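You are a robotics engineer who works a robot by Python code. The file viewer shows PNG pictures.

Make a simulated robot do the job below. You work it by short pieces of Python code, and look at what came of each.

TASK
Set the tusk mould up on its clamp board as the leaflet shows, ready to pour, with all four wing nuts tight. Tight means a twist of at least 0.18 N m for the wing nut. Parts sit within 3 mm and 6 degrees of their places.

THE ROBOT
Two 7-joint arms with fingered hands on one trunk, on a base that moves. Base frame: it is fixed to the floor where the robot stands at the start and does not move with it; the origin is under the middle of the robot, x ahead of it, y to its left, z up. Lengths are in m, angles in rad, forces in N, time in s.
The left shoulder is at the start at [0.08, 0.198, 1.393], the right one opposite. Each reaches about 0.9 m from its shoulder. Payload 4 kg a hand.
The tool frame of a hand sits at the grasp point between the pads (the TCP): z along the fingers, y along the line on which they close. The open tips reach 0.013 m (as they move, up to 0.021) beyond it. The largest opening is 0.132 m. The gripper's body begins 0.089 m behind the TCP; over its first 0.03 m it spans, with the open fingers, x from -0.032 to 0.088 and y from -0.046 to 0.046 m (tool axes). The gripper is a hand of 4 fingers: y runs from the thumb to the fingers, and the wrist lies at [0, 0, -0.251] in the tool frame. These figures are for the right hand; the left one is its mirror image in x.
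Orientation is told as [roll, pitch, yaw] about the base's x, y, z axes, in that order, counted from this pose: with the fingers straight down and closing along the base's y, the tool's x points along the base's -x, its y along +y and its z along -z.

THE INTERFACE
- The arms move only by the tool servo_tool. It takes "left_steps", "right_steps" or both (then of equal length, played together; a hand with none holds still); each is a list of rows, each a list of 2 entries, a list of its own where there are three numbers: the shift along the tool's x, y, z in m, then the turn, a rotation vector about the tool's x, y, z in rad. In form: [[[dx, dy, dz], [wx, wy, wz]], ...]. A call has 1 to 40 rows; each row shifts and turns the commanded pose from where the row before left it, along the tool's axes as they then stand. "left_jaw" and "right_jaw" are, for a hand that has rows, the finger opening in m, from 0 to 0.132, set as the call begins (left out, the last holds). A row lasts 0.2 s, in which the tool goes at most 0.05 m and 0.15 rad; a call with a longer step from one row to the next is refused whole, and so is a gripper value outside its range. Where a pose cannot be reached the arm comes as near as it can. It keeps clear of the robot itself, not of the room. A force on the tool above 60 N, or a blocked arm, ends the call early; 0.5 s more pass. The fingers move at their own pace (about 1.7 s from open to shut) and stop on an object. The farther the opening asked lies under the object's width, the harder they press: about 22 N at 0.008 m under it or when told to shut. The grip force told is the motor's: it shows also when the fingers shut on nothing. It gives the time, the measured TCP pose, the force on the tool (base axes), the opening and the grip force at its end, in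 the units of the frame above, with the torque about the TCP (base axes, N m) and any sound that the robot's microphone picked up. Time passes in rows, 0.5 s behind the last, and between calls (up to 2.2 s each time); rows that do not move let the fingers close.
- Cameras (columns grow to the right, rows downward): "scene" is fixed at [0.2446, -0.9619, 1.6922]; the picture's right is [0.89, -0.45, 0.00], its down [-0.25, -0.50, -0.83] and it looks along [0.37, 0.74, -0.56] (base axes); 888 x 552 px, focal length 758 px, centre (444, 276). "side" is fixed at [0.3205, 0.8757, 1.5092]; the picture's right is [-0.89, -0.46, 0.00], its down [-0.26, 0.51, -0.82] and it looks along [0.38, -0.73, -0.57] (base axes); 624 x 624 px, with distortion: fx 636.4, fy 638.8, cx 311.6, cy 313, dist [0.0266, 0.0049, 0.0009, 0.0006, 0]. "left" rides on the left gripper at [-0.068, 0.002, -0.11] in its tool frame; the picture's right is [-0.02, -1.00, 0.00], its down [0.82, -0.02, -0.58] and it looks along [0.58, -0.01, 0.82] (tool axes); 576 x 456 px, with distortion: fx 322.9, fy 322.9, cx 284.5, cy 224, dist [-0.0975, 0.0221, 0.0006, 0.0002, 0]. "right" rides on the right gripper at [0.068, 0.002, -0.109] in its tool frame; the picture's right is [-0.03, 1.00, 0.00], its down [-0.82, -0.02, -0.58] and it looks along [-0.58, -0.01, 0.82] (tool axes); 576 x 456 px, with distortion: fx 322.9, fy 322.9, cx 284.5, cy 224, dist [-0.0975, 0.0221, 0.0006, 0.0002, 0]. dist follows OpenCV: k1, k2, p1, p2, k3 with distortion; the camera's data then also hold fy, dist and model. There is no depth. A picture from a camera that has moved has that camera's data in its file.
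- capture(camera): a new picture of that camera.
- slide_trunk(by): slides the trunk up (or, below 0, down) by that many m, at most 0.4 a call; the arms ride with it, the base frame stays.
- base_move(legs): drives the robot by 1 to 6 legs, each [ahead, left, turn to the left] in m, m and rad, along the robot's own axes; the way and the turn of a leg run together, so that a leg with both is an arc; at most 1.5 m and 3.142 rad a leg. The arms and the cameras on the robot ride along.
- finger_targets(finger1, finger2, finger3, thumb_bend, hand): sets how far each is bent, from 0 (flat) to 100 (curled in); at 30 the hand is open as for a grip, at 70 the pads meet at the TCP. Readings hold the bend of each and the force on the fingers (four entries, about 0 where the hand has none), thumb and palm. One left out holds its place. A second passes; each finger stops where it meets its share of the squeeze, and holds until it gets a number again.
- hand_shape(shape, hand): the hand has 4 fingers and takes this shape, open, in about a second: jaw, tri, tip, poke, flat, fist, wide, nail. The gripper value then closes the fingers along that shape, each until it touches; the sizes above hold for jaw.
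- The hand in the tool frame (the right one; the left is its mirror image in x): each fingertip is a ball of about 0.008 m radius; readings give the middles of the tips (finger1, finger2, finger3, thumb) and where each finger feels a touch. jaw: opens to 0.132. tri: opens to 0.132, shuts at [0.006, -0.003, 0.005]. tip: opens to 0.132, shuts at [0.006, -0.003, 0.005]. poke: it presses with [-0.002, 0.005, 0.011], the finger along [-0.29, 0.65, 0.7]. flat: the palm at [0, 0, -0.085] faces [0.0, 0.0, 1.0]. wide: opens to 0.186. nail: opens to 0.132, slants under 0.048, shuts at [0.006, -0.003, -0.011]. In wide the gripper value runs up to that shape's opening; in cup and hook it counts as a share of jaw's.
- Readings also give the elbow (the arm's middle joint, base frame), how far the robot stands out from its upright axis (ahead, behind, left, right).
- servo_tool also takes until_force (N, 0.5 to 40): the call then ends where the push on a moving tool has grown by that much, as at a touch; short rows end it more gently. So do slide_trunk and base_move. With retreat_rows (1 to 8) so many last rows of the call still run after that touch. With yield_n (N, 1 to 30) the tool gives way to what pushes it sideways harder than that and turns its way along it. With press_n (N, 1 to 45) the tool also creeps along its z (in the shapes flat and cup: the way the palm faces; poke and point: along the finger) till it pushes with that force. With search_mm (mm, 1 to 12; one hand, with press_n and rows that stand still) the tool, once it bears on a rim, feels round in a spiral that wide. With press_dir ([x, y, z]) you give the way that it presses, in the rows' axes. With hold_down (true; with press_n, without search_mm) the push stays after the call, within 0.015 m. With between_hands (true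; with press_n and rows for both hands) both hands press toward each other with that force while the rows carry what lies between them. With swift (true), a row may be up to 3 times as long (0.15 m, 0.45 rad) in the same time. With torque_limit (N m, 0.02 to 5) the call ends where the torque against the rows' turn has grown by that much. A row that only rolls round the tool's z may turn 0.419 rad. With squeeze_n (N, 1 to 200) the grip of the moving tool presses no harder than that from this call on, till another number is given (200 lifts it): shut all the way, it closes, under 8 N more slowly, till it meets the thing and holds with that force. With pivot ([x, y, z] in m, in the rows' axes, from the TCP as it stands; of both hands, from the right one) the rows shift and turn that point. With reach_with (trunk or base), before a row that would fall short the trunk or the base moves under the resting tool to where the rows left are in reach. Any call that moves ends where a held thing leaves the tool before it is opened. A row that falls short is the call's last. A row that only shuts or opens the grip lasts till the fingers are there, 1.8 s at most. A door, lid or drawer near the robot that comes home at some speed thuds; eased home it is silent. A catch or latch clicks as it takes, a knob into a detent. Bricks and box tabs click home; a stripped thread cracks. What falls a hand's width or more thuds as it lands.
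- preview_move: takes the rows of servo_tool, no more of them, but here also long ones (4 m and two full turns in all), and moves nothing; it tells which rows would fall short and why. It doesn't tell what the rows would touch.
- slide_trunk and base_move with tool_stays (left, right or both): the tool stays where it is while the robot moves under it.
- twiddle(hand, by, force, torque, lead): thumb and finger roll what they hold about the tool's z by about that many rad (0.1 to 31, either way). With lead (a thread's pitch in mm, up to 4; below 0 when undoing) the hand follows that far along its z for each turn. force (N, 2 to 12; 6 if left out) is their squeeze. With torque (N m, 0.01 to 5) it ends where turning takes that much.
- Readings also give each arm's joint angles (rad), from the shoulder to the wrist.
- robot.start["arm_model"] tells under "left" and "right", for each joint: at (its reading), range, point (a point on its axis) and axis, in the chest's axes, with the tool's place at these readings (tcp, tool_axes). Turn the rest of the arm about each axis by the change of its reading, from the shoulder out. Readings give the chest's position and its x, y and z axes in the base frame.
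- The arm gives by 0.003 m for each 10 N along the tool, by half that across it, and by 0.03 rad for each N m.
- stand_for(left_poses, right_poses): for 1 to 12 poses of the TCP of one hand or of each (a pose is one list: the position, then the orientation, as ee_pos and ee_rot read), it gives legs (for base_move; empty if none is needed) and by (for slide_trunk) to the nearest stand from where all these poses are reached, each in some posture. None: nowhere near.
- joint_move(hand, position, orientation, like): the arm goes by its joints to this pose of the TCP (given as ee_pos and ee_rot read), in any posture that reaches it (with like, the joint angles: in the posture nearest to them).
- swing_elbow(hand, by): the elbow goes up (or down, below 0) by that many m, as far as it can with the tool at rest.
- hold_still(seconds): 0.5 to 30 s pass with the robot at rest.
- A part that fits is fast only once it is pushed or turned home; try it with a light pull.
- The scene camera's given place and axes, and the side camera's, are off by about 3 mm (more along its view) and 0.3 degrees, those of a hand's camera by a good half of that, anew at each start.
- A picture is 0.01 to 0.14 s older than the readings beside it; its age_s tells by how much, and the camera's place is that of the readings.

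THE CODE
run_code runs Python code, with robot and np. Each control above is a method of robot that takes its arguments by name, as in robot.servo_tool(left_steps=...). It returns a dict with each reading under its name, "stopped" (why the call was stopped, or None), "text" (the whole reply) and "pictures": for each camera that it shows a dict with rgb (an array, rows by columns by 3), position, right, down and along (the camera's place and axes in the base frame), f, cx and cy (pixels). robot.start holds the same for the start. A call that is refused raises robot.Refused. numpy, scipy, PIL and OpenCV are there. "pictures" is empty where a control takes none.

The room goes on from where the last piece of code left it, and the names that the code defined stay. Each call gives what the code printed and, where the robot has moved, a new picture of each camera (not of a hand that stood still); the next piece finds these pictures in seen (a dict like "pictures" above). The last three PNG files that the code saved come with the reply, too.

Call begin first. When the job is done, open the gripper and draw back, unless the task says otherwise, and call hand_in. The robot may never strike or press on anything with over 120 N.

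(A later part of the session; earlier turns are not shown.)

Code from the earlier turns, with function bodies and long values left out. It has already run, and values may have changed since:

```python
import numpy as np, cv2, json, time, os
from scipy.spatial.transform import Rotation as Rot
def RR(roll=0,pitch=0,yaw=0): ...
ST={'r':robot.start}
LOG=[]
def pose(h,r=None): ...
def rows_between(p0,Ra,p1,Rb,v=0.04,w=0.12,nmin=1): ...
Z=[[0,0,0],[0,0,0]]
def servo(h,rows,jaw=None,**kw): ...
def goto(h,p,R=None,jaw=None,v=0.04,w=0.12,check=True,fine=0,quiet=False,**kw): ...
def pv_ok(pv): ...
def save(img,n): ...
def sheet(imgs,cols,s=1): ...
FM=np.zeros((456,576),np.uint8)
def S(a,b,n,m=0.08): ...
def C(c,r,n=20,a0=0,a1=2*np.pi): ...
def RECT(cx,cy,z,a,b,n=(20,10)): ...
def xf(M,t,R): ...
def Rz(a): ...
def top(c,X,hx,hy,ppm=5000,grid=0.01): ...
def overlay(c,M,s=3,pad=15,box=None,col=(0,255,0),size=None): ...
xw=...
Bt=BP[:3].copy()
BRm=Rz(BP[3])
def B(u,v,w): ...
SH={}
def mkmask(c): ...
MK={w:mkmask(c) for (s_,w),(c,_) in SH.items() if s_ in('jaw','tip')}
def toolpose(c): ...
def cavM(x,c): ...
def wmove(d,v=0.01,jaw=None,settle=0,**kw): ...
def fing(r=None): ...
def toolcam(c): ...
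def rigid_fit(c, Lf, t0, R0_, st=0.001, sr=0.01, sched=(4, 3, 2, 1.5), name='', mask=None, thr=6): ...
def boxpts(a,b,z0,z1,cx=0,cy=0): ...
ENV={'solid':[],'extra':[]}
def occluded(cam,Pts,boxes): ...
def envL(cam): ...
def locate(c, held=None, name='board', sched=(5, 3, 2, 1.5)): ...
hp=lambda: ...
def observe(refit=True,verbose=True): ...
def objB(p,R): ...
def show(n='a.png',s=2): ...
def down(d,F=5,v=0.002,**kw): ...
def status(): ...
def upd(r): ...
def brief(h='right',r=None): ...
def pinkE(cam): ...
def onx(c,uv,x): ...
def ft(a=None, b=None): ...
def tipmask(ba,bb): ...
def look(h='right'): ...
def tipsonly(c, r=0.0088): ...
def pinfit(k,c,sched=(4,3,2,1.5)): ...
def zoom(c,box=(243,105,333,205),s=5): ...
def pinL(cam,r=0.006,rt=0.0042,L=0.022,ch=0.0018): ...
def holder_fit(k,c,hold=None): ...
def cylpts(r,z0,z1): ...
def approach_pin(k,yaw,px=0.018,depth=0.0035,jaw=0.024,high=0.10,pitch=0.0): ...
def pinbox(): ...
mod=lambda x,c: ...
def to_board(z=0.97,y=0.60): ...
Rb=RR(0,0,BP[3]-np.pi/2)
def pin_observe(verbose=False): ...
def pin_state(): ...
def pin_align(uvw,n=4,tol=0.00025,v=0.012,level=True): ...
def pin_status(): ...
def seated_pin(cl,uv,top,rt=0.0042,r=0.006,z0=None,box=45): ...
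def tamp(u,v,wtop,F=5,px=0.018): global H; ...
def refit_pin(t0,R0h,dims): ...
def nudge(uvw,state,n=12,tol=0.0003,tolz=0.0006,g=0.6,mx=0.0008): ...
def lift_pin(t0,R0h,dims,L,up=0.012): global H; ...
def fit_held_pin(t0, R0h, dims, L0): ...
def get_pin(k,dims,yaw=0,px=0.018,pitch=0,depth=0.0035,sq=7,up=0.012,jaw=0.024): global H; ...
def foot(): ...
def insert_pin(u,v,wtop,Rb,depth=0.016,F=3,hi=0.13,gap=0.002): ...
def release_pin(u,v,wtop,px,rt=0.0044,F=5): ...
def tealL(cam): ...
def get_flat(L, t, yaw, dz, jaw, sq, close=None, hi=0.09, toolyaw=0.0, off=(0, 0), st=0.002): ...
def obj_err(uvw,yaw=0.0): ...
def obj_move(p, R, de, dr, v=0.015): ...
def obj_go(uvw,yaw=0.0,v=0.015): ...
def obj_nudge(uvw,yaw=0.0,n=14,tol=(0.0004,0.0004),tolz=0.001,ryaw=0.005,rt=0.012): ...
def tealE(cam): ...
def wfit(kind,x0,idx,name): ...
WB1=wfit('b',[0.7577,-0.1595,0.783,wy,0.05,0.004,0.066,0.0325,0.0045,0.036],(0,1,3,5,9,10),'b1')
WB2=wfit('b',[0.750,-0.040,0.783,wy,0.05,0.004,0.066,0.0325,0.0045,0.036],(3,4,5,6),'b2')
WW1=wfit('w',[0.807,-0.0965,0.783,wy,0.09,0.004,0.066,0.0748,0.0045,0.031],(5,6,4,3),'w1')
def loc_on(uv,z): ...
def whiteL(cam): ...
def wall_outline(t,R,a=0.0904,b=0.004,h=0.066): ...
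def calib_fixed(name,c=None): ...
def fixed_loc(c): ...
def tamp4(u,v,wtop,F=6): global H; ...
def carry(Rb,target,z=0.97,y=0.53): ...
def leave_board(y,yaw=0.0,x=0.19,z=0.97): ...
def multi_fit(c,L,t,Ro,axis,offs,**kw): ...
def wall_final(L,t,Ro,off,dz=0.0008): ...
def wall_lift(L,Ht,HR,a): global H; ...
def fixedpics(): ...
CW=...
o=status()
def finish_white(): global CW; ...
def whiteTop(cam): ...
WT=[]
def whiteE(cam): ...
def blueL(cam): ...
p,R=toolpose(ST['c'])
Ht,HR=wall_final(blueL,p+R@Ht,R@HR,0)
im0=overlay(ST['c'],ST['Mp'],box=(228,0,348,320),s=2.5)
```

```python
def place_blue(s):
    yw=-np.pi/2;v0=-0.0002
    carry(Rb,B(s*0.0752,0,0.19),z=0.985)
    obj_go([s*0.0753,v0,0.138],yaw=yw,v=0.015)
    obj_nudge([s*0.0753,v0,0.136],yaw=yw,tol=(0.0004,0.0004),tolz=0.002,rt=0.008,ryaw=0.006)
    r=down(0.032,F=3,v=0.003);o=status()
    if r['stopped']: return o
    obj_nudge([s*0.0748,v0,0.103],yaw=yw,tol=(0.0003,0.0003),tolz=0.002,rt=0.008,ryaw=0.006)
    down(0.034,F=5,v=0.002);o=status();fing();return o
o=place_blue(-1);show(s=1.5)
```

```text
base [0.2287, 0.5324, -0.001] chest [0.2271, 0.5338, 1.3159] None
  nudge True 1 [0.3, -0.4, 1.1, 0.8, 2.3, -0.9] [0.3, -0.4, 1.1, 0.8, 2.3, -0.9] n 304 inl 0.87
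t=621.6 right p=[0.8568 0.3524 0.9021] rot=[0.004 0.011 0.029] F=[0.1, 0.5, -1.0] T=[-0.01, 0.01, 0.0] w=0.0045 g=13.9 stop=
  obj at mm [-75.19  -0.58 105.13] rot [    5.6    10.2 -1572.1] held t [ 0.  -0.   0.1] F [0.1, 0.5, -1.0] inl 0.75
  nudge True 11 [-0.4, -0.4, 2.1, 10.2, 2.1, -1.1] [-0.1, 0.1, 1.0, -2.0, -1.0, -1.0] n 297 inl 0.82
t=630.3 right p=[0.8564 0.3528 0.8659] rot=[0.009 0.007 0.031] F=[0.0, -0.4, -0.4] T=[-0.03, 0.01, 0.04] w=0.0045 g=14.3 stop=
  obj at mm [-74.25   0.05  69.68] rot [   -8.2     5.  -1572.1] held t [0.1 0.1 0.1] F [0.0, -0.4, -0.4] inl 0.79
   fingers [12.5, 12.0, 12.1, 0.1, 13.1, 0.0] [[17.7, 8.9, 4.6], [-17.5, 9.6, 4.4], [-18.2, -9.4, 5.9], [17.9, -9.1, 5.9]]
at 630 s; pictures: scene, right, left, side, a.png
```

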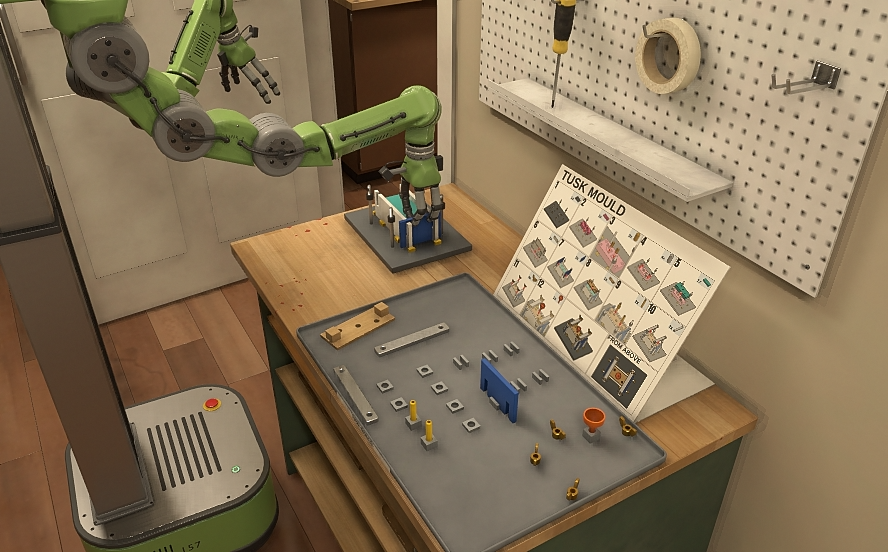

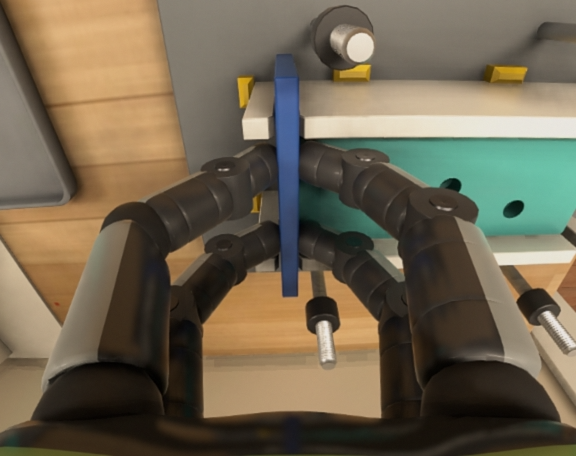

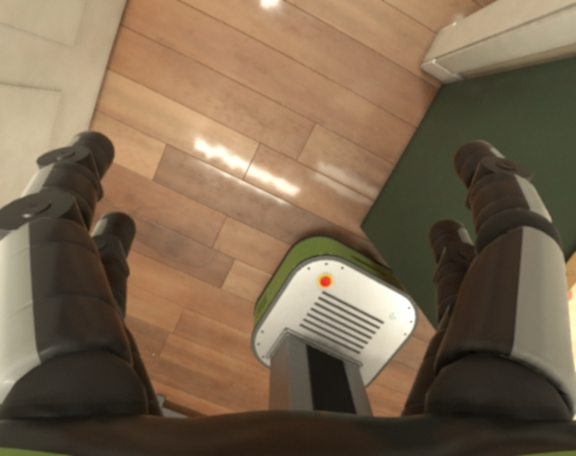

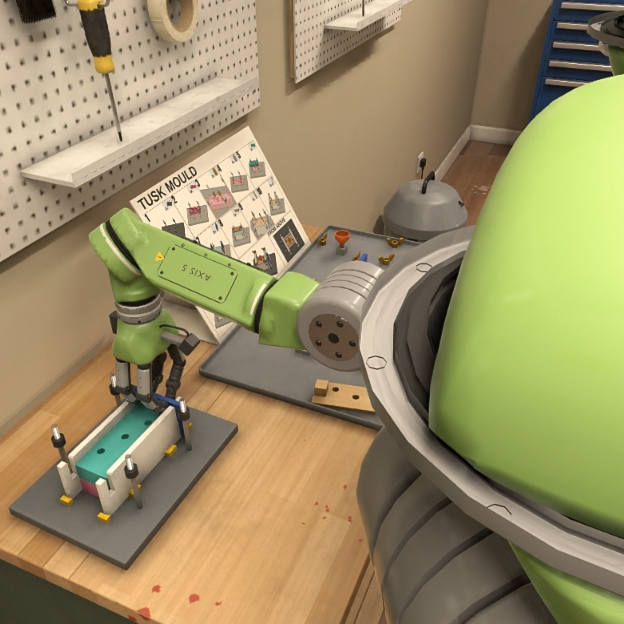

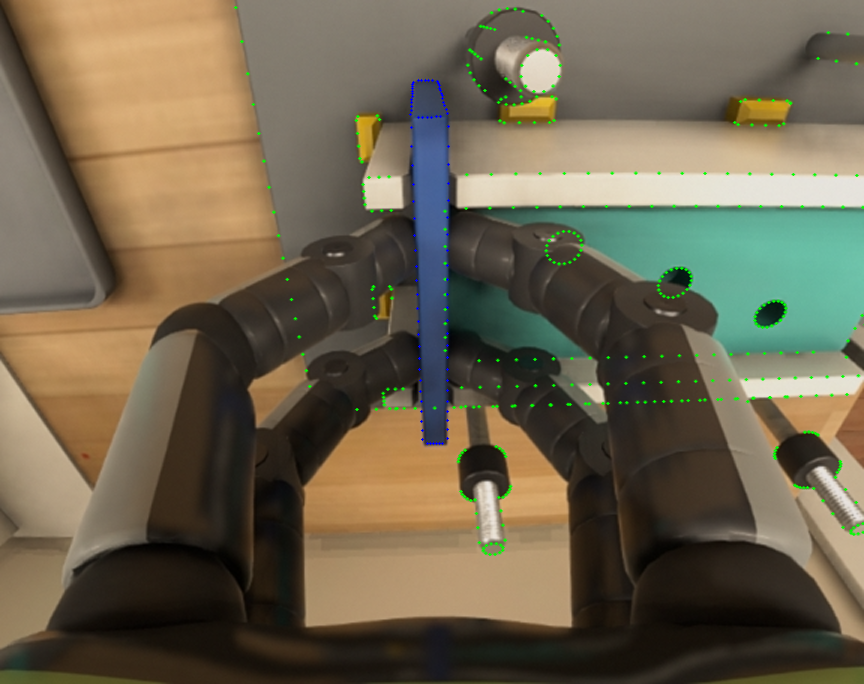

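```python
def finish_blue(s):
    down(0.003,F=3,v=0.001)
    servo('right',[Z,Z],0.016);wmove([0,0,0.02],v=0.005,settle=1)
    ENV['solid'].append(((s*0.0748-0.004,-0.05,0),(s*0.0748+0.004,0.05,0.0663)))
    tamp4(s*0.0748,0,0.067)
finish_blue(-1)
leave_board(0.03,yaw=1.63,x=0.21)
Ht,HR=get_flat(blueL,[WB1[0],WB1[1],0.849],WW1[3],0.0008,0.016,14,st=0.0015)
p,R=toolpose(ST['c']);Ht,HR=wall_final(blueL,p+R@Ht,R@HR,0)
wall_lift(blueL,Ht,HR,0.0503);im=overlay(toolcam(ST['c']),ST['Mh'],box=(228,0,348,320),s=2)
o=place_blue(1)
save(im,'a.png')
```

```text
t=631.1 right p=[0.8569 0.3531 0.8652] rot=[0.009 0.007 0.031] F=[0.3, -0.9, 1.0] T=[-0.01, -0.03, 0.01] w=0.0045 g=14.3 stop=
t=637.2 right p=[0.8564 0.3511 0.8796] rot=[0.01  0.008 0.032] F=[0.5, 0.4, 0.8] T=[-0.05, 0.0, -0.01] w=0.0 g=6.8 stop=stopped in row 5 (right hand): the force on the tool changed by as much as 
  tips at [-75.1  -0.9  76.7] [-2.0, 0.3, 7.4]
base [0.2088, 0.0303, 0.006] chest [0.2105, 0.0305, 1.3172] None
  part n=79 med=0.18 inl=0.78 d(mm)=[ 0.09 -0.23  1.4 ] r(mrad)=[0. 0. 3.]
  part n=75 med=0.15 inl=0.87 d(mm)=[-0.21  0.98 -2.56] r(mrad)=[ 0.   0.  -1.6]
t=652.4 right p=[ 0.7582 -0.1589  0.8502] rot=[-0.001 -0.003  1.631] F=[-0.26, -0.71, 0.22] T=[-0.04, 0.0, -0.02] w=0.0147 g=0.1 stop=
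  part in tool [-0.2  0.4  0.6] inl 0.81
  wall [ 0.7575 -0.1584  0.849 ] e [-0.4  0.1  0.5] 0.8068181818181818
t=657.7 right p=[ 0.7571 -0.1588  0.9391] rot=[-0.003 -0.003  1.631] F=[-0.36, 0.39, 0.2] T=[0.03, 0.03, 0.0] w=0.0033 g=14.2 stop=
   fingers [12.4, 13.2, 13.0, 0.0, 12.7, 0.0] [[17.5, 9.9, 5.1], [-17.9, 8.5, 5.1], [-17.5, -9.5, 5.1], [17.8, -7.6, 4.6]]
  held n=80 med=0.11 inl=0.82 d(mm)=[-0.18  0.2   0.  ] r(mrad)=[ 4.8  0.  22.8]
[-0.3381  0.57    0.34  ] [-0.0027  0.0032 -1.    ]
base [0.2242, 0.529, -0.002] chest [0.233, 0.5334, 1.3188] None
  nudge True 5 [0.3, -1.4, 1.7, -0.1, 4.2, -9.6] [-0.3, -0.3, 0.3, -1.7, -1.9, -1.3] n 309 inl 0.87
t=675.3 right p=[0.8516 0.5022 0.9008] rot=[ 0.002 -0.005  0.051] F=[0.5, -0.3, 0.7] T=[0.0, 0.0, 0.03] w=0.0033 g=13.9 stop=
  obj at mm [ 75.59  -0.19 104.16] rot [    0.1    -0.9 -1571.2] held t [-0.3  0.5  0.3] F [0.5, -0.3, 0.7] inl 0.83
  nudge True 3 [0.8, 0.0, 1.2, -0.5, -0.7, -0.4] [-0.1, 0.2, 0.0, -0.8, 1.8, -0.6] n 281 inl 0.81
t=680.3 right p=[0.8525 0.5037 0.8651] rot=[ 0.004 -0.002  0.047] F=[0.4, -0.4, -0.3] T=[-0.01, 0.03, 0.02] w=0.0033 g=13.9 stop=
  obj at mm [75.44  0.22 69.31] rot [   -2.8     3.5 -1570.9] held t [-0.2  0.5  0.3] F [0.4, -0.4, -0.3] inl 0.74
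   fingers [12.3, 13.1, 12.9, 0.0, 12.9, 0.0] [[17.5, 9.9, 5.1], [-17.9, 8.5, 5.1], [-17.5, -9.5, 5.1], [17.8, -7.6, 4.6]]
at 680 s; pictures: scene, right, left, side, a.png
```

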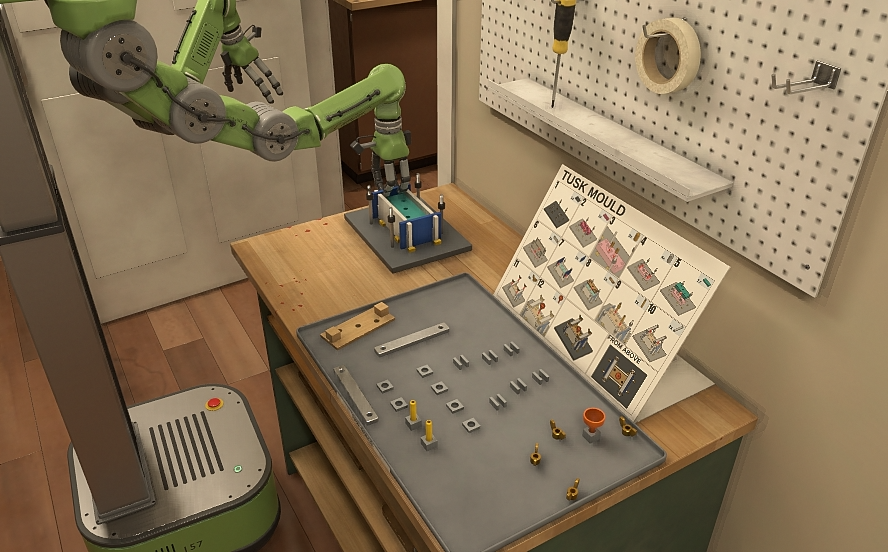

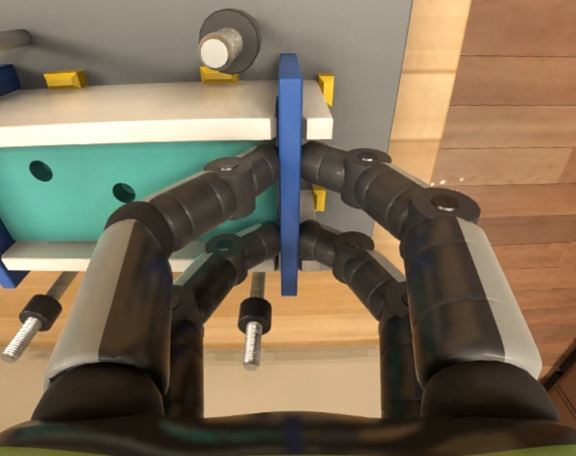

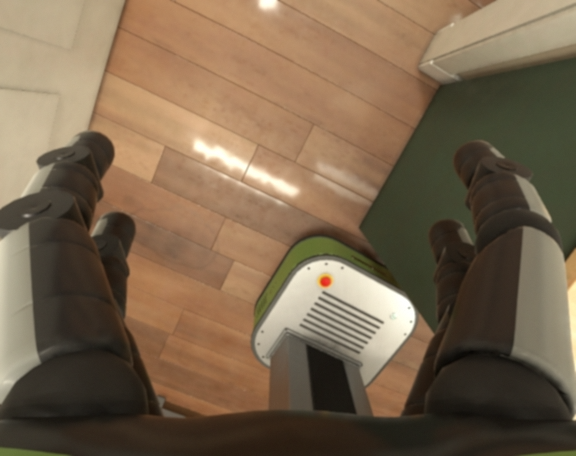

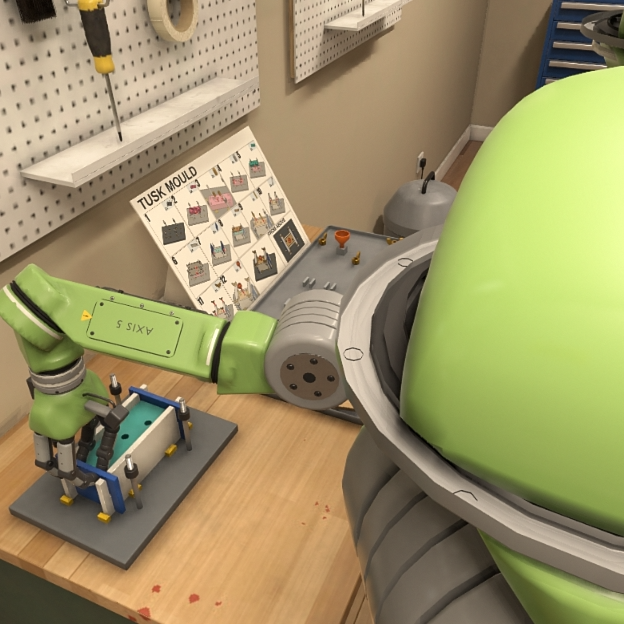

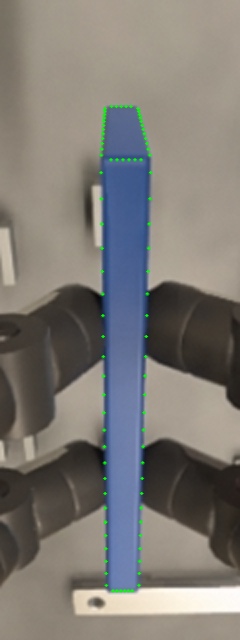

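```python
finish_blue(1)
p,R=pose('right');goto('right',[p[0],p[1],0.95],R,v=0.02,quiet=True)
goto('right',B(0,0.0,0.15),RR(0,0,0.03),jaw=0.132,quiet=True);servo('right',[Z]*4);CW=locate(look())
def blueTop(cam): return RECT(0,0,0,0.004,0.05,(4,24))
BT=[]
for u in(-0.0748,0.0748):
    t,Rq=rigid_fit(CW,blueTop,B(u,0,0.0665),BRm,st=np.array([.001,.001,.001]),sr=np.array([0,0,0.005]),name='blue');BT.append((BRm.T@(t-Bt),BRm.T@Rq));print(BT[-1][0]*1e3)
for i,v in enumerate((-0.033,0.0325)):
    t,Rq=rigid_fit(CW,whiteTop,B(0,v,0.0665),BRm,st=np.array([.001,.001,.0005]),sr=np.array([0,0,0.005]));WT[i]=(BRm.T@(t-Bt),BRm.T@Rq);print(WT[i][0]*1e3)
def blueE(cam): return np.vstack([xf(blueTop(cam),*w) for w in BT])
ENV['extra']=[tealE,whiteE,blueE]
save(top(CW,B(0,0,0.0665),0.06,0.11,4000),'a.png')
leave_board(0.30,yaw=1.84,x=0.17)
upd(robot.hand_shape(shape='wide',hand='right'))
for w in(0.15,0.135):
    servo('right',[Z,Z],w);servo('right',[Z]);brief();fing();SH['wide',w]=(look(),0)
```

```text
t=681.1 right p=[0.8517 0.5018 0.8639] rot=[ 0.003 -0.006  0.05 ] F=[0.1, 0.2, 1.3] T=[-0.01, 0.05, 0.02] w=0.0033 g=13.7 stop=
t=687.7 right p=[0.8516 0.5013 0.8785] rot=[ 0.004 -0.004  0.051] F=[0.3, 0.0, 0.7] T=[0.02, 0.03, 0.04] w=0.0 g=7.1 stop=stopped in row 5 (right hand): the force on the tool changed by as much as 
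  tips at [75.8  0.6 76.2] [-1.4, -1.0, 7.1]
  board n=503 med=0.19 inl=0.93 d(mm)=[-0.85  0.5  -0.22] r(mrad)=[0.2 1.8 0.3]
  blue n=56 med=0.19 inl=0.82 d(mm)=[-0.07  0.04  0.21] r(mrad)=[0.  0.  0.3]
[-74.7609   0.0646  66.7083]
  blue n=56 med=0.18 inl=0.98 d(mm)=[ 0.37  0.38 -0.49] r(mrad)=[ 0.  0. 11.]
[75.1654 -0.3772 66.0074]
[  0.1731 -32.6128  66.6815]
[-0.2398 32.6268 66.6011]
base [0.1778, 0.3015, 0.003] chest [0.1799, 0.3057, 1.3177] None
t=702.9 right p=[0.6849 0.1335 0.9709] rot=[ 0.003 -0.002  1.838] F=[0.06, -0.08, 0.7] T=[-0.01, 0.01, 0.0] w=0.1502 g=0.1 stop=
   fingers [0.0, 0.0, 0.0, 0.0, 0.1, 0.1] [[18.2, 83.5, 0.0], [-17.8, 81.0, 0.1], [-18.4, -83.2, 0.1], [18.2, -83.1, 1.2]]
t=704.7 right p=[0.6849 0.1334 0.9709] rot=[ 0.003 -0.002  1.838] F=[-0.04, -0.07, 0.19] T=[-0.01, -0.01, -0.02] w=0.1335 g=0.0 stop=
   fingers [0.0, 0.1, 0.0, 0.1, 0.1, 0.0] [[17.7, 75.9, 3.5], [-18.3, 74.8, 4.2], [-18.4, -75.9, 4.1], [17.6, -76.2, 4.0]]
at 705 s; pictures: scene, right, left, side, a.png
```

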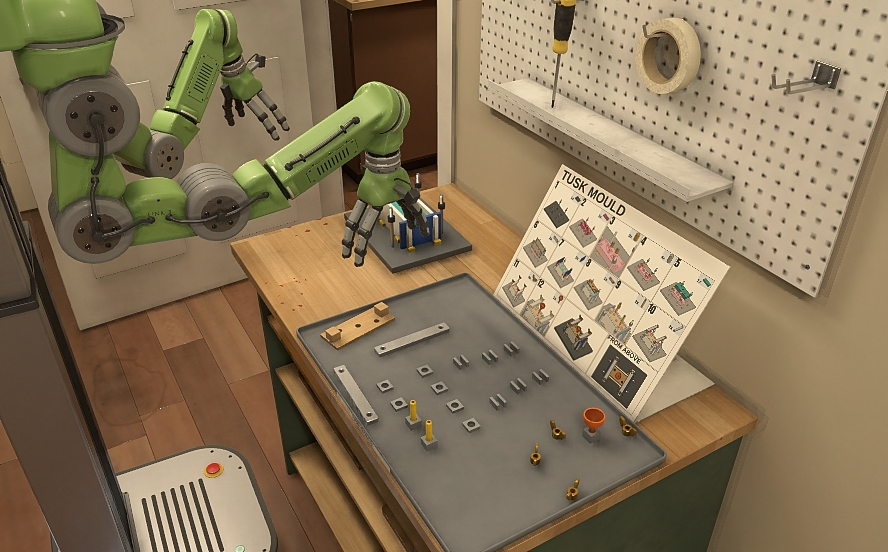

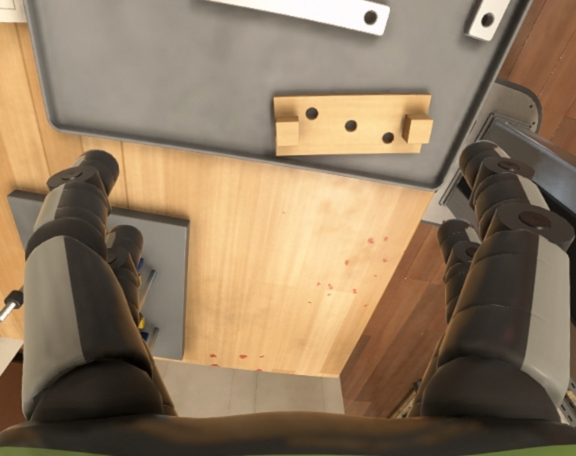

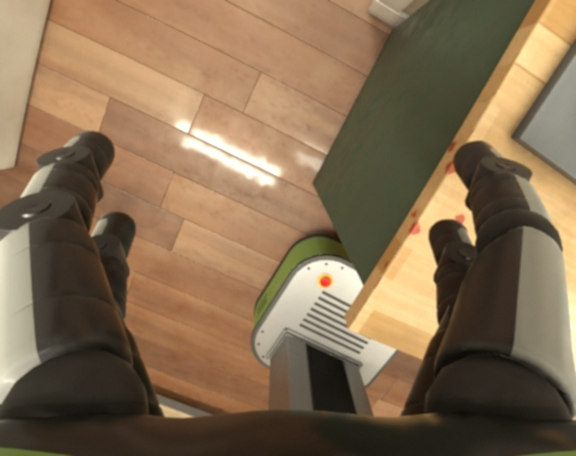

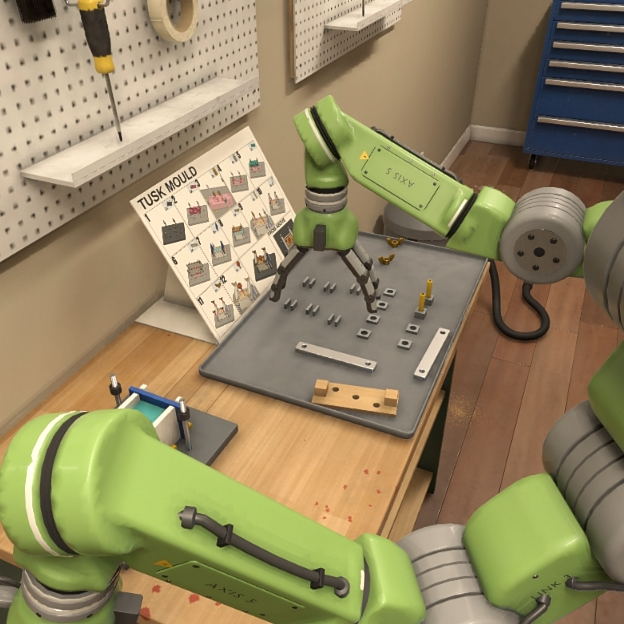

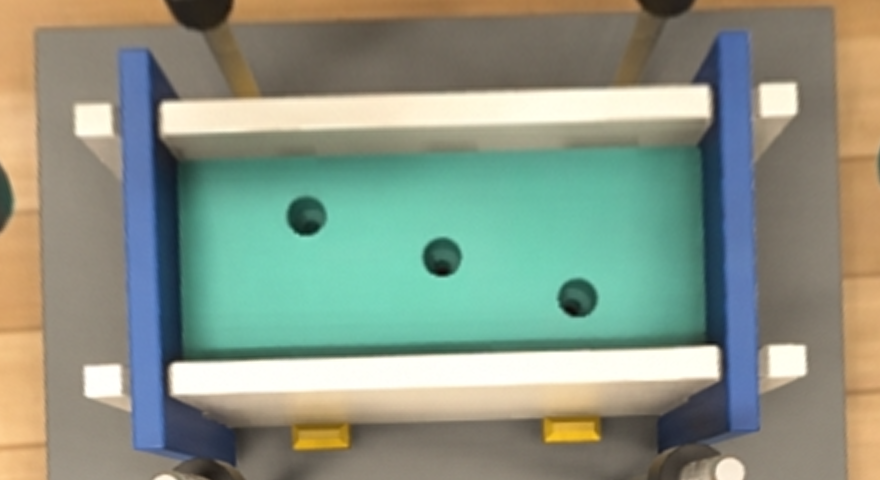

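```python
MK[0.135]=mkmask(SH['wide',0.135][0])|FM;MK[0.15]=mkmask(SH['wide',0.15][0])|FM
def woodL(cam):
    M=np.vstack([RECT(0,0,0,0.0695,0.0275,(30,10))]+[C((i*0.036,-i*0.012,0),0.0056) for i in(-1,0,1)]+[RECT(i*0.0581,0,0.0179,0.0097,0.0107,(6,6)) for i in(-1,1)])
    return M[~occluded(cam,M[:,:3],[((i*0.0581-0.0097,-0.0107,0),(i*0.0581+0.0097,0.0107,0.0177)) for i in(-1,1)])]
Ht,HR=get_flat(woodL,xw[:3],xw[3],0.0184,0.148,10,toolyaw=np.pi/2,off=(0,0.018),hi=0.1)
c0=ST['c'];im0=overlay(c0,ST['Mp'],box=(40,40,540,260),s=2)
servo('right',[Z],0.125,squeeze_n=10);servo('right',[Z,Z]);brief();fing();print(ST['r'].get('right_touch'))
wmove([0,0,0.01],v=0.003,settle=2);brief();fing()
c=look();Ht,HR=rigid_fit(toolcam(c),woodL,Ht,HR,st=0.001,sr=0.02,name='held',sched=(6,4,2,1.5))
save(sheet([im0,overlay(toolcam(c),ST['M'],box=(40,40,540,260),s=2)],1),'a.png')
```

```text
part n=178 med=0.11 inl=0.99 d(mm)=[ 0.2  -0.07 -0.18] r(mrad)=[0.  0.  1.8]
  part n=176 med=0.10 inl=0.98 d(mm)=[ 0.23 -0.02  0.5 ] r(mrad)=[ 0.  0. -1.]
t=710.5 right p=[0.6169 0.16   0.8081] rot=[-0.006  0.003  1.841] F=[-0.32, -0.27, -0.37] T=[-0.02, -0.02, -0.01] w=0.1465 g=0.0 stop=
  part in tool [18.3 -0.4 18. ] inl 0.91
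t=712.7 right p=[0.6155 0.1592 0.8086] rot=[-0.01   0.003  1.842] F=[-0.36, 0.41, 1.99] T=[0.08, -0.09, 0.02] w=0.1256 g=2.9 stop=
   fingers [3.0, 0.0, 1.2, 0.0, 3.1, 0.0] [[17.8, 71.8, 4.3], [-18.1, 65.7, 6.1], [-18.1, -67.0, 5.8], [17.8, -76.9, 4.3]]
[[0.0191, 0.0657, 0.0005], None, [-0.0177, -0.0697, 0.0134], [0.0187, -0.0697, 0.0004]]
t=714.4 right p=[0.6179 0.1591 0.8173] rot=[-0.006  0.002  1.841] F=[-0.29, -0.16, -0.23] T=[0.01, 0.01, 0.01] w=0.1234 g=4.1 stop=
   fingers [8.1, 0.0, 0.0, 0.1, 8.0, 0.0] [[17.8, 71.8, 4.3], [-18.2, 55.7, 8.5], [-18.0, -55.6, 7.7], [17.7, -75.8, 3.8]]
  held n=116 med=0.13 inl=0.97 d(mm)=[-0.04 -0.72  0.47] r(mrad)=[-11.5  -3.9  -0.5]
at 714 s; pictures: scene, right, side, a.png
```

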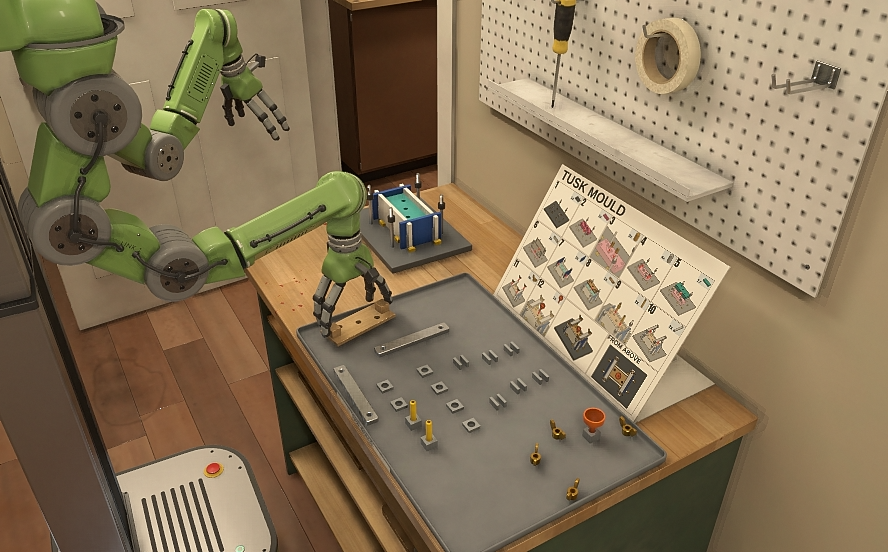

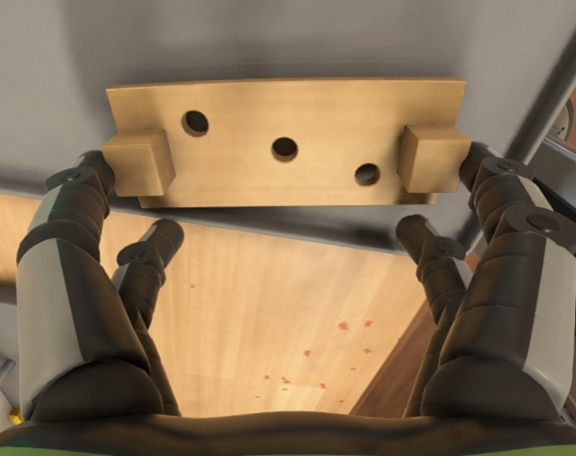

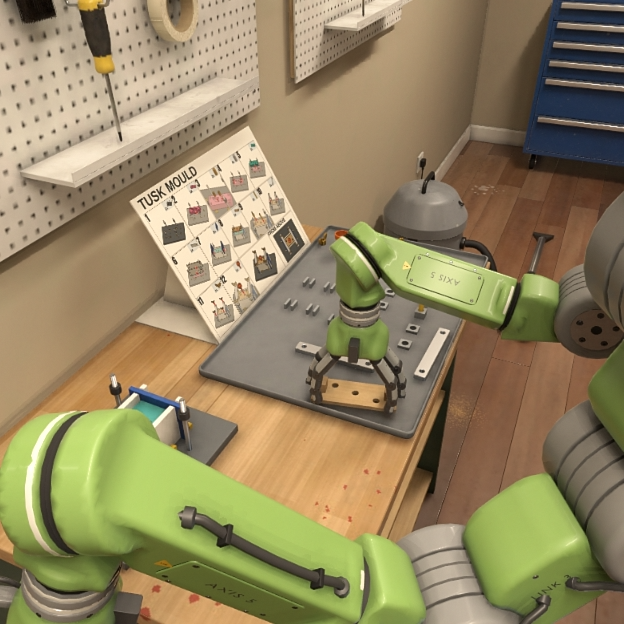

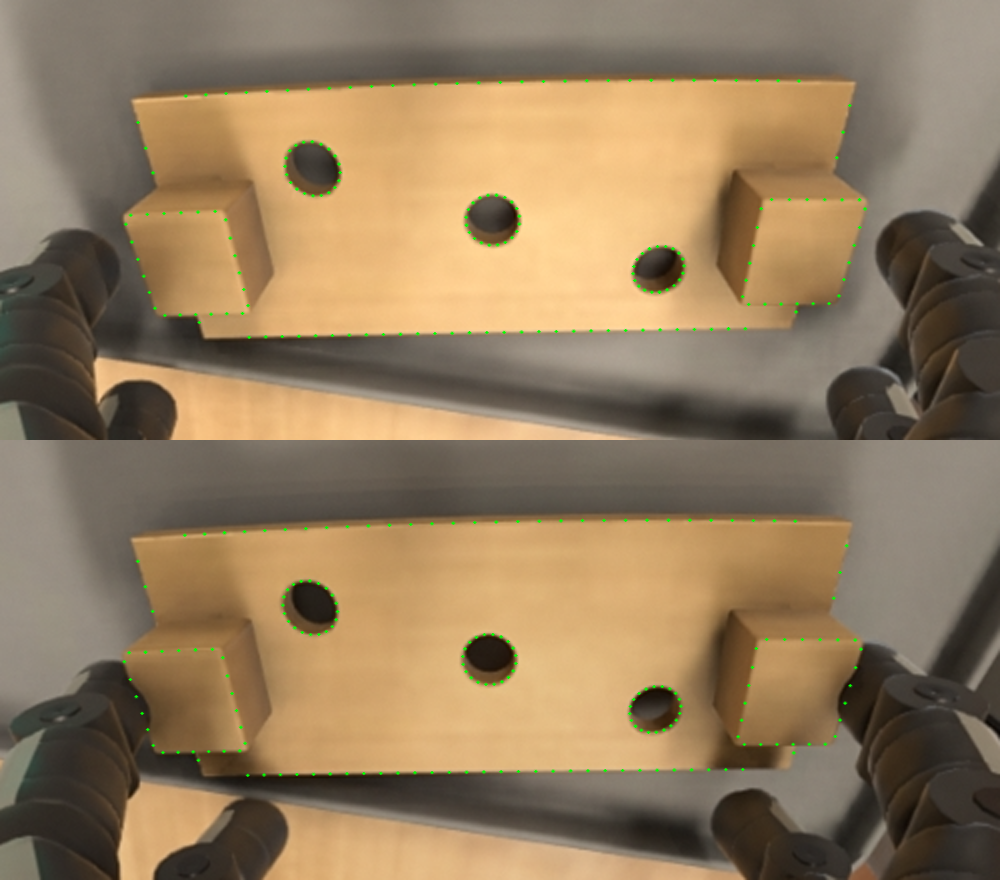

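```python
H={'t':Ht,'R':HR,'L':woodL,'pts':np.vstack([boxpts(0.0697,0.0277,-0.008,0),boxpts(0.068,0.011,0,0.018)]),'sr':0.02,'sched':(5,3,2,1.5)}
wmove([0,0,0.05],v=0.01,settle=4);brief();fing()
c=look();t2,R2=rigid_fit(toolcam(c),woodL,Ht,HR,st=0.001,sr=0.02,name='held')
if np.linalg.norm(t2-Ht)<0.0007:
    H['t'],H['R']=t2,R2
    carry(Rb,B(0,0,0.15)-Rb@H['t'],z=0.975)
    cl,p,R=observe();print(objB(p,R));fing()
    obj_go([0,0,0.10],v=0.012);obj_go([0,0,0.0785],v=0.008)
    ok=obj_nudge([0.0001,0,0.078],tol=(0.0004,0.0003),ryaw=0.004,rt=0.015);show(s=1.5)
```

```text
t=716.7 right p=[0.6173 0.1608 0.8661] rot=[-0.006  0.002  1.841] F=[-0.13, -0.07, -0.5] T=[0.02, 0.04, -0.01] w=0.1234 g=0.9 stop=
   fingers [3.1, 0.0, 0.0, 0.0, 3.0, 0.0] [[17.8, 71.8, 4.3], [-18.0, 65.2, 6.3], [-19.0, -64.6, 5.6], [17.7, -76.5, 4.2]]
  held n=154 med=0.23 inl=0.82 d(mm)=[-0.   -0.44  0.24] r(mrad)=[-0.9  5.   0.1]
base [0.2282, 0.5294, -0.001] chest [0.2309, 0.531, 1.3186] None
  held n=159 med=0.13 inl=0.89 d(mm)=[-0.13  0.35  1.89] r(mrad)=[-14.7  -8.4   0.3]
  board n=172 med=0.17 inl=0.92 d(mm)=[-0.46 -0.43 -0.05] r(mrad)=[-1.1 -1.5  0.4]
(array([-0.0005, -0.0025,  0.1485]), array([-0.0537,  0.016 ,  3.1372]))
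   fingers [2.6, 0.1, 0.0, 0.0, 2.6, 0.0] [[18.7, 73.5, 4.7], [-17.6, 64.4, 6.8], [-18.0, -66.0, 5.6], [18.6, -77.2, 4.3]]
  >> {'right hand out of reach, approached as far as the arm can': 'row 26 (row 26: joint 7 at its end (1 is at the shoulder); short by 0.002 m and 0.087 rad)'}
  >> {'right hand out of reach, approached as far as the arm can': 'row 1 (row 1: joint 7 at its end (1 is at the shoulder); short by 0.005 m and 0.087 rad)'}
  >> {'right hand out of reach, approached as far as the arm can': 'row 1 (row 1: joint 7 at its end (1 is at the shoulder); short by 0.002 m and 0.087 rad)'}
  >> {'right hand out of reach, approached as far as the arm can': 'row 1 (row 1: joint 7 at its end (1 is at the shoulder); short by 0.001 m and 0.07 rad)'}
  >> {'right hand out of reach, approached as far as the arm can': 'row 1 (row 1: joint 7 at its end (1 is at the shoulder); short by 0.001 m and 0.07 rad)'}
  >> {'right hand out of reach, approached as far as the arm can': 'row 1 (row 1: joint 7 at its end (1 is at the shoulder); short by 0.001 m and 0.07 rad)'}
  >> {'right hand out of reach, approached as far as the arm can': 'row 1 (row 1: joint 7 at its end (1 is at the shoulder); short by 0.001 m and 0.07 rad)'}
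  >> {'right hand out of reach, approached as far as the arm can': 'row 1 (row 1: joint 7 at its end (1 is at the shoulder); short by 0.002 m and 0.07 rad)'}
  >> {'right hand out of reach, approached as far as the arm can': 'row 1 (row 1: joint 7 at its end (1 is at the shoulder); short by 0.002 m and 0.07 rad)'}
  >> {'right hand out of reach, approached as far as the arm can': 'row 1 (row 1: joint 7 at its end (1 is at the shoulder); short by 0.002 m and 0.07 rad)'}
  >> {'right hand out of reach, approached as far as the arm can': 'row 1 (row 1: joint 7 at its end (1 is at the shoulder); short by 0.002 m and 0.07 rad)'}
  >> {'right hand out of reach, approached as far as the arm can': 'row 1 (row 1: joint 7 at its end (1 is at the shoulder); short by 0.002 m and 0.07 rad)'}
  >> {'right hand out of reach, approached as far as the arm can': 'row 1 (row 1: joint 6, 7 at its end (1 is at the shoulder); short by 0.001 m and 0.07 rad)'}
  >> {'right hand out of reach, approached as far as the arm can': 'row 1 (row 1: joint 6, 7 at its end (1 is at the shoulder); short by 0.002 m and 0.087 rad)'}
  >> {'right hand out of reach, approached as far as the arm can': 'row 1 (row 1: joint 6, 7 at its end (1 is at the shoulder); short by 0.002 m and 0.087 rad)'}
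  >> {'right hand out of reach, approached as far as the arm can': 'row 1 (row 1: joint 6, 7 at its end (1 is at the shoulder); short by 0.002 m and 0.087 rad)'}
  nudge False 15 [11.0, 0.4, 35.7, -7.4, 14.9, 721.7] [8.2, 10.9, 44.5, -3.8, 26.4, 559.5] n 224 inl 0.87
at 745 s; pictures: scene, right, left, side, a.png
```

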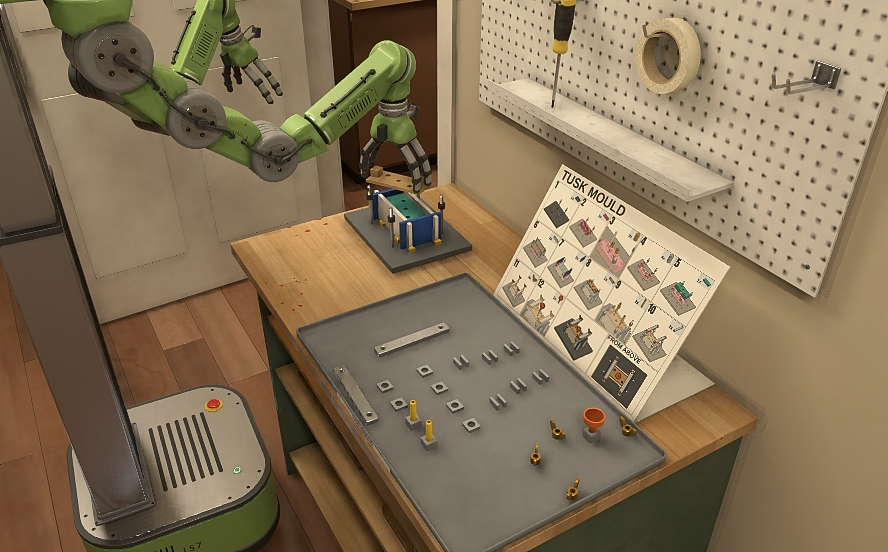

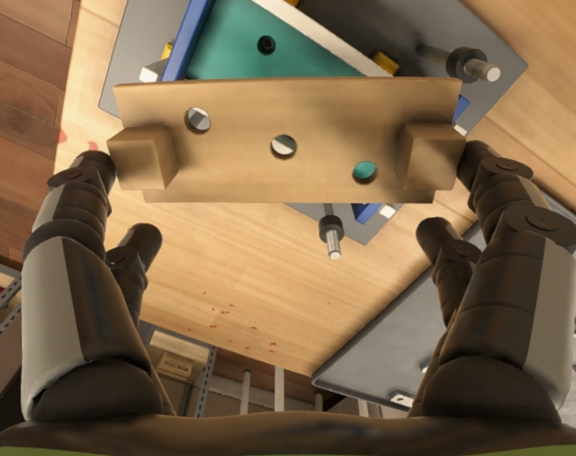

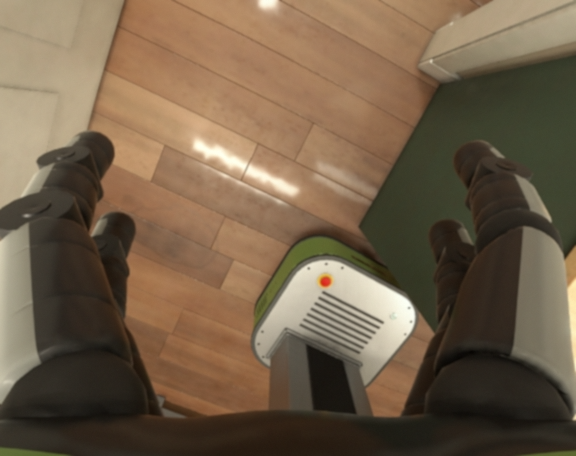

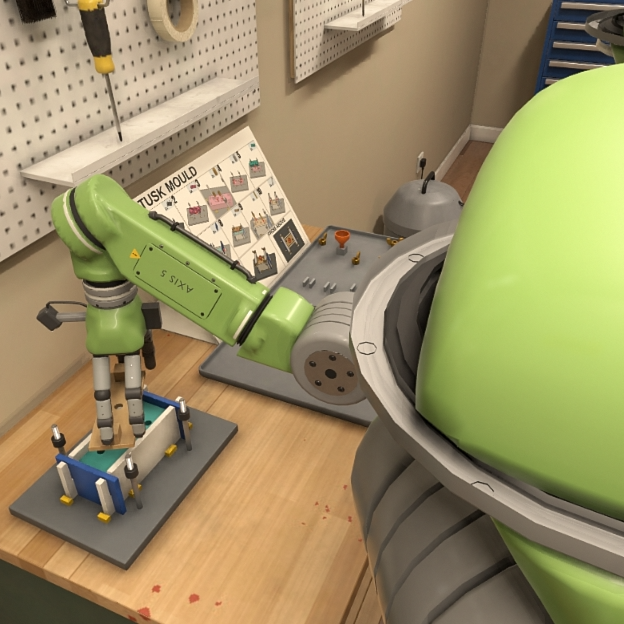

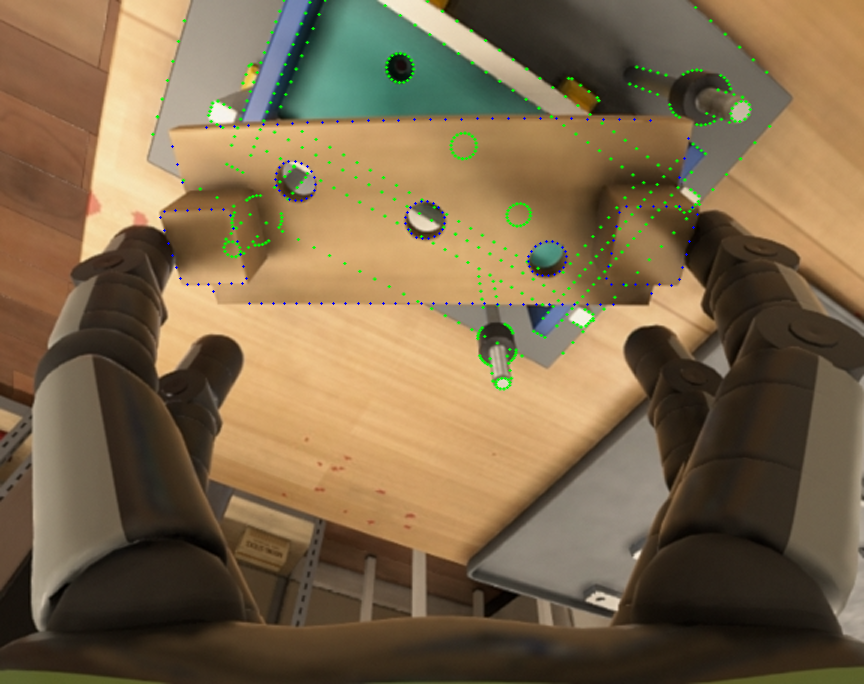

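```python
cl,p,R=observe();print(H['t']*1e3,H['R'][:,2],objB(p,R));brief();fing();print(ST['r'].get('right_touch'),ST['r']['right_joint angles'],ST['r']['chest position'])
import re
for t in LOG[-24:]:
    d=dict(re.findall(r'^([^:\n]+): (.*)$',t,re.M));print(d['time'],d['right_ee_pos'],d['right_ft_force'],d['right_finger forces'],d['right_grip_width'])
```

```text
held n=158 med=0.19 inl=0.84 d(mm)=[-0.02 -0.01  0.05] r(mrad)=[ 0.1 -1.3 -0.1]
  board n=223 med=0.17 inl=0.86 d(mm)=[-0.3   0.95  0.73] r(mrad)=[-0.   0.9 -0.4]
[17.8285 -1.6074 22.3052] [ 0.0211 -0.0491 -0.9986] (array([0.0083, 0.0109, 0.1224]), array([-0.0028,  0.0268,  0.5598]))
t=745.2 right p=[0.8293 0.4242 0.9418] rot=[-0.023  0.015 -2.555] F=[-0.8, 0.0, 0.0] T=[-0.03, -0.01, 0.02] w=0.1262 g=3.1 stop=
   fingers [2.0, 0.1, 0.1, 0.0, 1.8, 0.0] [[18.1, 72.5, 3.6], [-17.9, 66.0, 6.0], [-17.8, -66.7, 5.0], [18.2, -76.0, 4.5]]
[[0.018, 0.0644, 0.0021], None, None, [0.0178, -0.0706, 0.0065]] [-0.164, 0.681, 0.003, 1.381, 1.892, 2.847, 3.019] [0.2313, 0.5295, 1.3182]
714.4 [0.6179, 0.1591, 0.8173] [0.7, -0.5, 0.2] [8.1, 0.0, 0.0, 0.1, 8.0, 0.0] 0.1234
716.7 [0.6173, 0.1608, 0.8661] [-1.3, 0.1, -0.9] [3.1, 0.0, 0.0, 0.0, 3.0, 0.0] 0.1234
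717.8 [0.6182, 0.159, 0.9273] [-0.7, 0.7, -1.1] [3.8, 0.0, 0.0, 0.0, 3.7, 0.1] 0.1247
719.3 [0.7071, 0.1124, 0.9742] [-0.4, 0.4, 0.5] [2.4, 0.0, 0.0, 0.0, 2.3, 0.0] 0.1257
723.6 [0.707, 0.1103, 0.9732] [0.4, -0.5, -0.1] [3.5, 0.0, 0.0, 0.0, 3.2, 0.0] 0.1251
726.0 [0.7578, 0.3384, 0.9739] [-0.5, 0.3, -0.7] [2.6, 0.1, 0.0, 0.0, 2.5, 0.1] 0.1237
727.6 [0.8739, 0.4292, 0.9656] [-0.2, 0.3, -0.8] [2.1, 0.0, 0.0, 0.1, 2.1, 0.0] 0.1242
729.1 [0.8746, 0.4285, 0.9655] [0.4, -1.1, 0.4] [2.6, 0.1, 0.0, 0.0, 2.6, 0.0] 0.1255
734.7 [0.844, 0.4251, 0.9299] [-0.5, -0.4, -0.4] [2.4, 0.0, 0.0, 0.1, 2.3, 0.0] 0.1257
735.4 [0.8413, 0.4254, 0.9312] [0.4, -0.1, -0.4] [2.7, 0.1, 0.0, 0.1, 2.7, 0.0] 0.1255
736.1 [0.8408, 0.425, 0.9304] [-0.7, 0.0, -0.7] [2.5, 0.1, 0.1, 0.1, 2.3, 0.0] 0.1259
736.8 [0.8393, 0.4238, 0.9319] [-0.1, -0.6, -2.0] [4.1, 0.0, 0.0, 0.0, 4.1, 0.1] 0.1259
737.5 [0.8395, 0.4245, 0.9332] [-0.6, -0.1, -0.8] [2.6, 0.1, 0.0, 0.0, 2.6, 0.0] 0.124
738.2 [0.8389, 0.4249, 0.9331] [0.3, -0.2, -1.0] [1.9, 0.1, 0.1, 0.0, 1.9, 0.0] 0.126
738.9 [0.8372, 0.4237, 0.9343] [-0.3, -0.1, -0.4] [2.8, 0.0, 0.0, 0.1, 2.7, 0.0] 0.1262
739.6 [0.8361, 0.4242, 0.934] [-0.1, -0.5, -0.2] [3.3, 0.1, 0.0, 0.0, 3.1, 0.0] 0.1235
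740.3 [0.8348, 0.4257, 0.9353] [-0.1, 0.5, 0.0] [5.5, 0.1, 0.0, 0.0, 5.3, 0.1] 0.125
741.0 [0.834, 0.424, 0.9351] [0.7, 0.0, -0.6] [2.4, 0.0, 0.0, 0.0, 2.3, 0.1] 0.124
741.7 [0.8337, 0.424, 0.9378] [-0.3, 0.6, -0.7] [2.3, 0.0, 0.0, 0.0, 2.2, 0.0] 0.1261
742.4 [0.8329, 0.4232, 0.9394] [0.6, 0.3, -0.8] [3.0, 0.1, 0.0, 0.0, 2.8, 0.0] 0.1253
743.1 [0.8309, 0.4239, 0.9401] [0.1, -0.5, 0.0] [2.8, 0.0, 0.1, 0.1, 2.6, 0.0] 0.1253
743.8 [0.8293, 0.4237, 0.9405] [-1.0, -0.1, -0.2] [2.8, 0.1, 0.1, 0.0, 2.8, 0.0] 0.1258
744.5 [0.8296, 0.4247, 0.9421] [-0.1, -0.3, 0.2] [2.6, 0.0, 0.0, 0.1, 2.5, 0.0] 0.1251
745.2 [0.8293, 0.4242, 0.9418] [-0.8, 0.0, 0.0] [2.0, 0.1, 0.1, 0.0, 1.8, 0.0] 0.1262
at 745 s; pictures: none, as the robot has not moved
```

```python
o,orv=objB(p,R)
Rd=Rz(np.pi/2-orv[2])@R;pd=B(0.012,0,0.127)-Rd@H['t']
rows=rows_between(p,R,pd,Rd,0.03,0.14)+[Z]+rows_between(pd,Rd,pd+[0,0,-0.044],Rd,0.012)
pv=robot.preview_move(right_steps=rows);print(pv['text'][:100])
if pv_ok(pv):
    servo('right',rows);brief()
    down(0.014,F=2,v=0.003);status();fing()
    servo('right',[Z],0.148);brief();fing()
    c=look();cl=locate(c,H['pts']@H['R'].T+H['t'])
    WP=rigid_fit(cl,woodL,B(0.012,0,0.0745),BRm@Rz(np.pi/2),st=0.002,sr=0.02,name='wood',sched=(8,5,3,1.5));print(BRm.T@(WP[0]-Bt),Rot.from_matrix(BRm.T@WP[1]).as_rotvec())
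```

```text
every row is in reach
right fingertips at the last pose, as now bent (base frame): [[0.928, 0.441, 0
t=747.1 right p=[0.8503 0.4209 0.945 ] rot=[-0.027  0.017 -1.793] F=[0.4, -0.1, 0.0] T=[0.02, 0.01, 0.01] w=0.125 g=0.1 stop=stopped in row 8 (right hand): the held thing left the tool; the commanded 
t=748.5 right p=[0.8512 0.4202 0.9317] rot=[-0.028  0.018 -1.793] F=[-0.2, 0.2, 0.1] T=[0.03, 0.01, -0.03] w=0.125 g=0.1 stop=
  obj at mm [ 13.18   0.89 114.61] rot [   1.     1.2 1314.5] held t [18.7 -2.  20.7] F [-0.2, 0.2, 0.1] inl 0.90
   fingers [0.1, 0.0, 0.0, 0.0, 0.0, 0.0] [[17.7, 70.8, 5.2], [-18.1, 70.3, 5.1], [-17.8, -69.6, 4.4], [18.0, -70.7, 5.3]]
t=749.4 right p=[0.8513 0.42   0.9318] rot=[-0.028  0.018 -1.794] F=[-0.24, -0.23, -0.03] T=[0.04, 0.01, 0.05] w=0.147 g=0.0 stop=
   fingers [0.1, 0.0, 0.1, 0.0, 0.0, 0.0] [[18.2, 81.9, 0.9], [-18.5, 82.2, -0.2], [-17.4, -81.7, 0.5], [17.5, -81.6, -0.9]]
  board n=241 med=0.16 inl=0.90 d(mm)=[-0.06 -0.43  0.29] r(mrad)=[ 2.7  1.8 -1.5]
  wood n=32 med=0.26 inl=0.66 d(mm)=[-1.28 -2.94 -8.21] r(mrad)=[-22.1  -4.5 -27.5]
[0.0091 0.0014 0.0663] [0.0144 0.0204 1.5433]
at 749 s; pictures: scene, right, side
```

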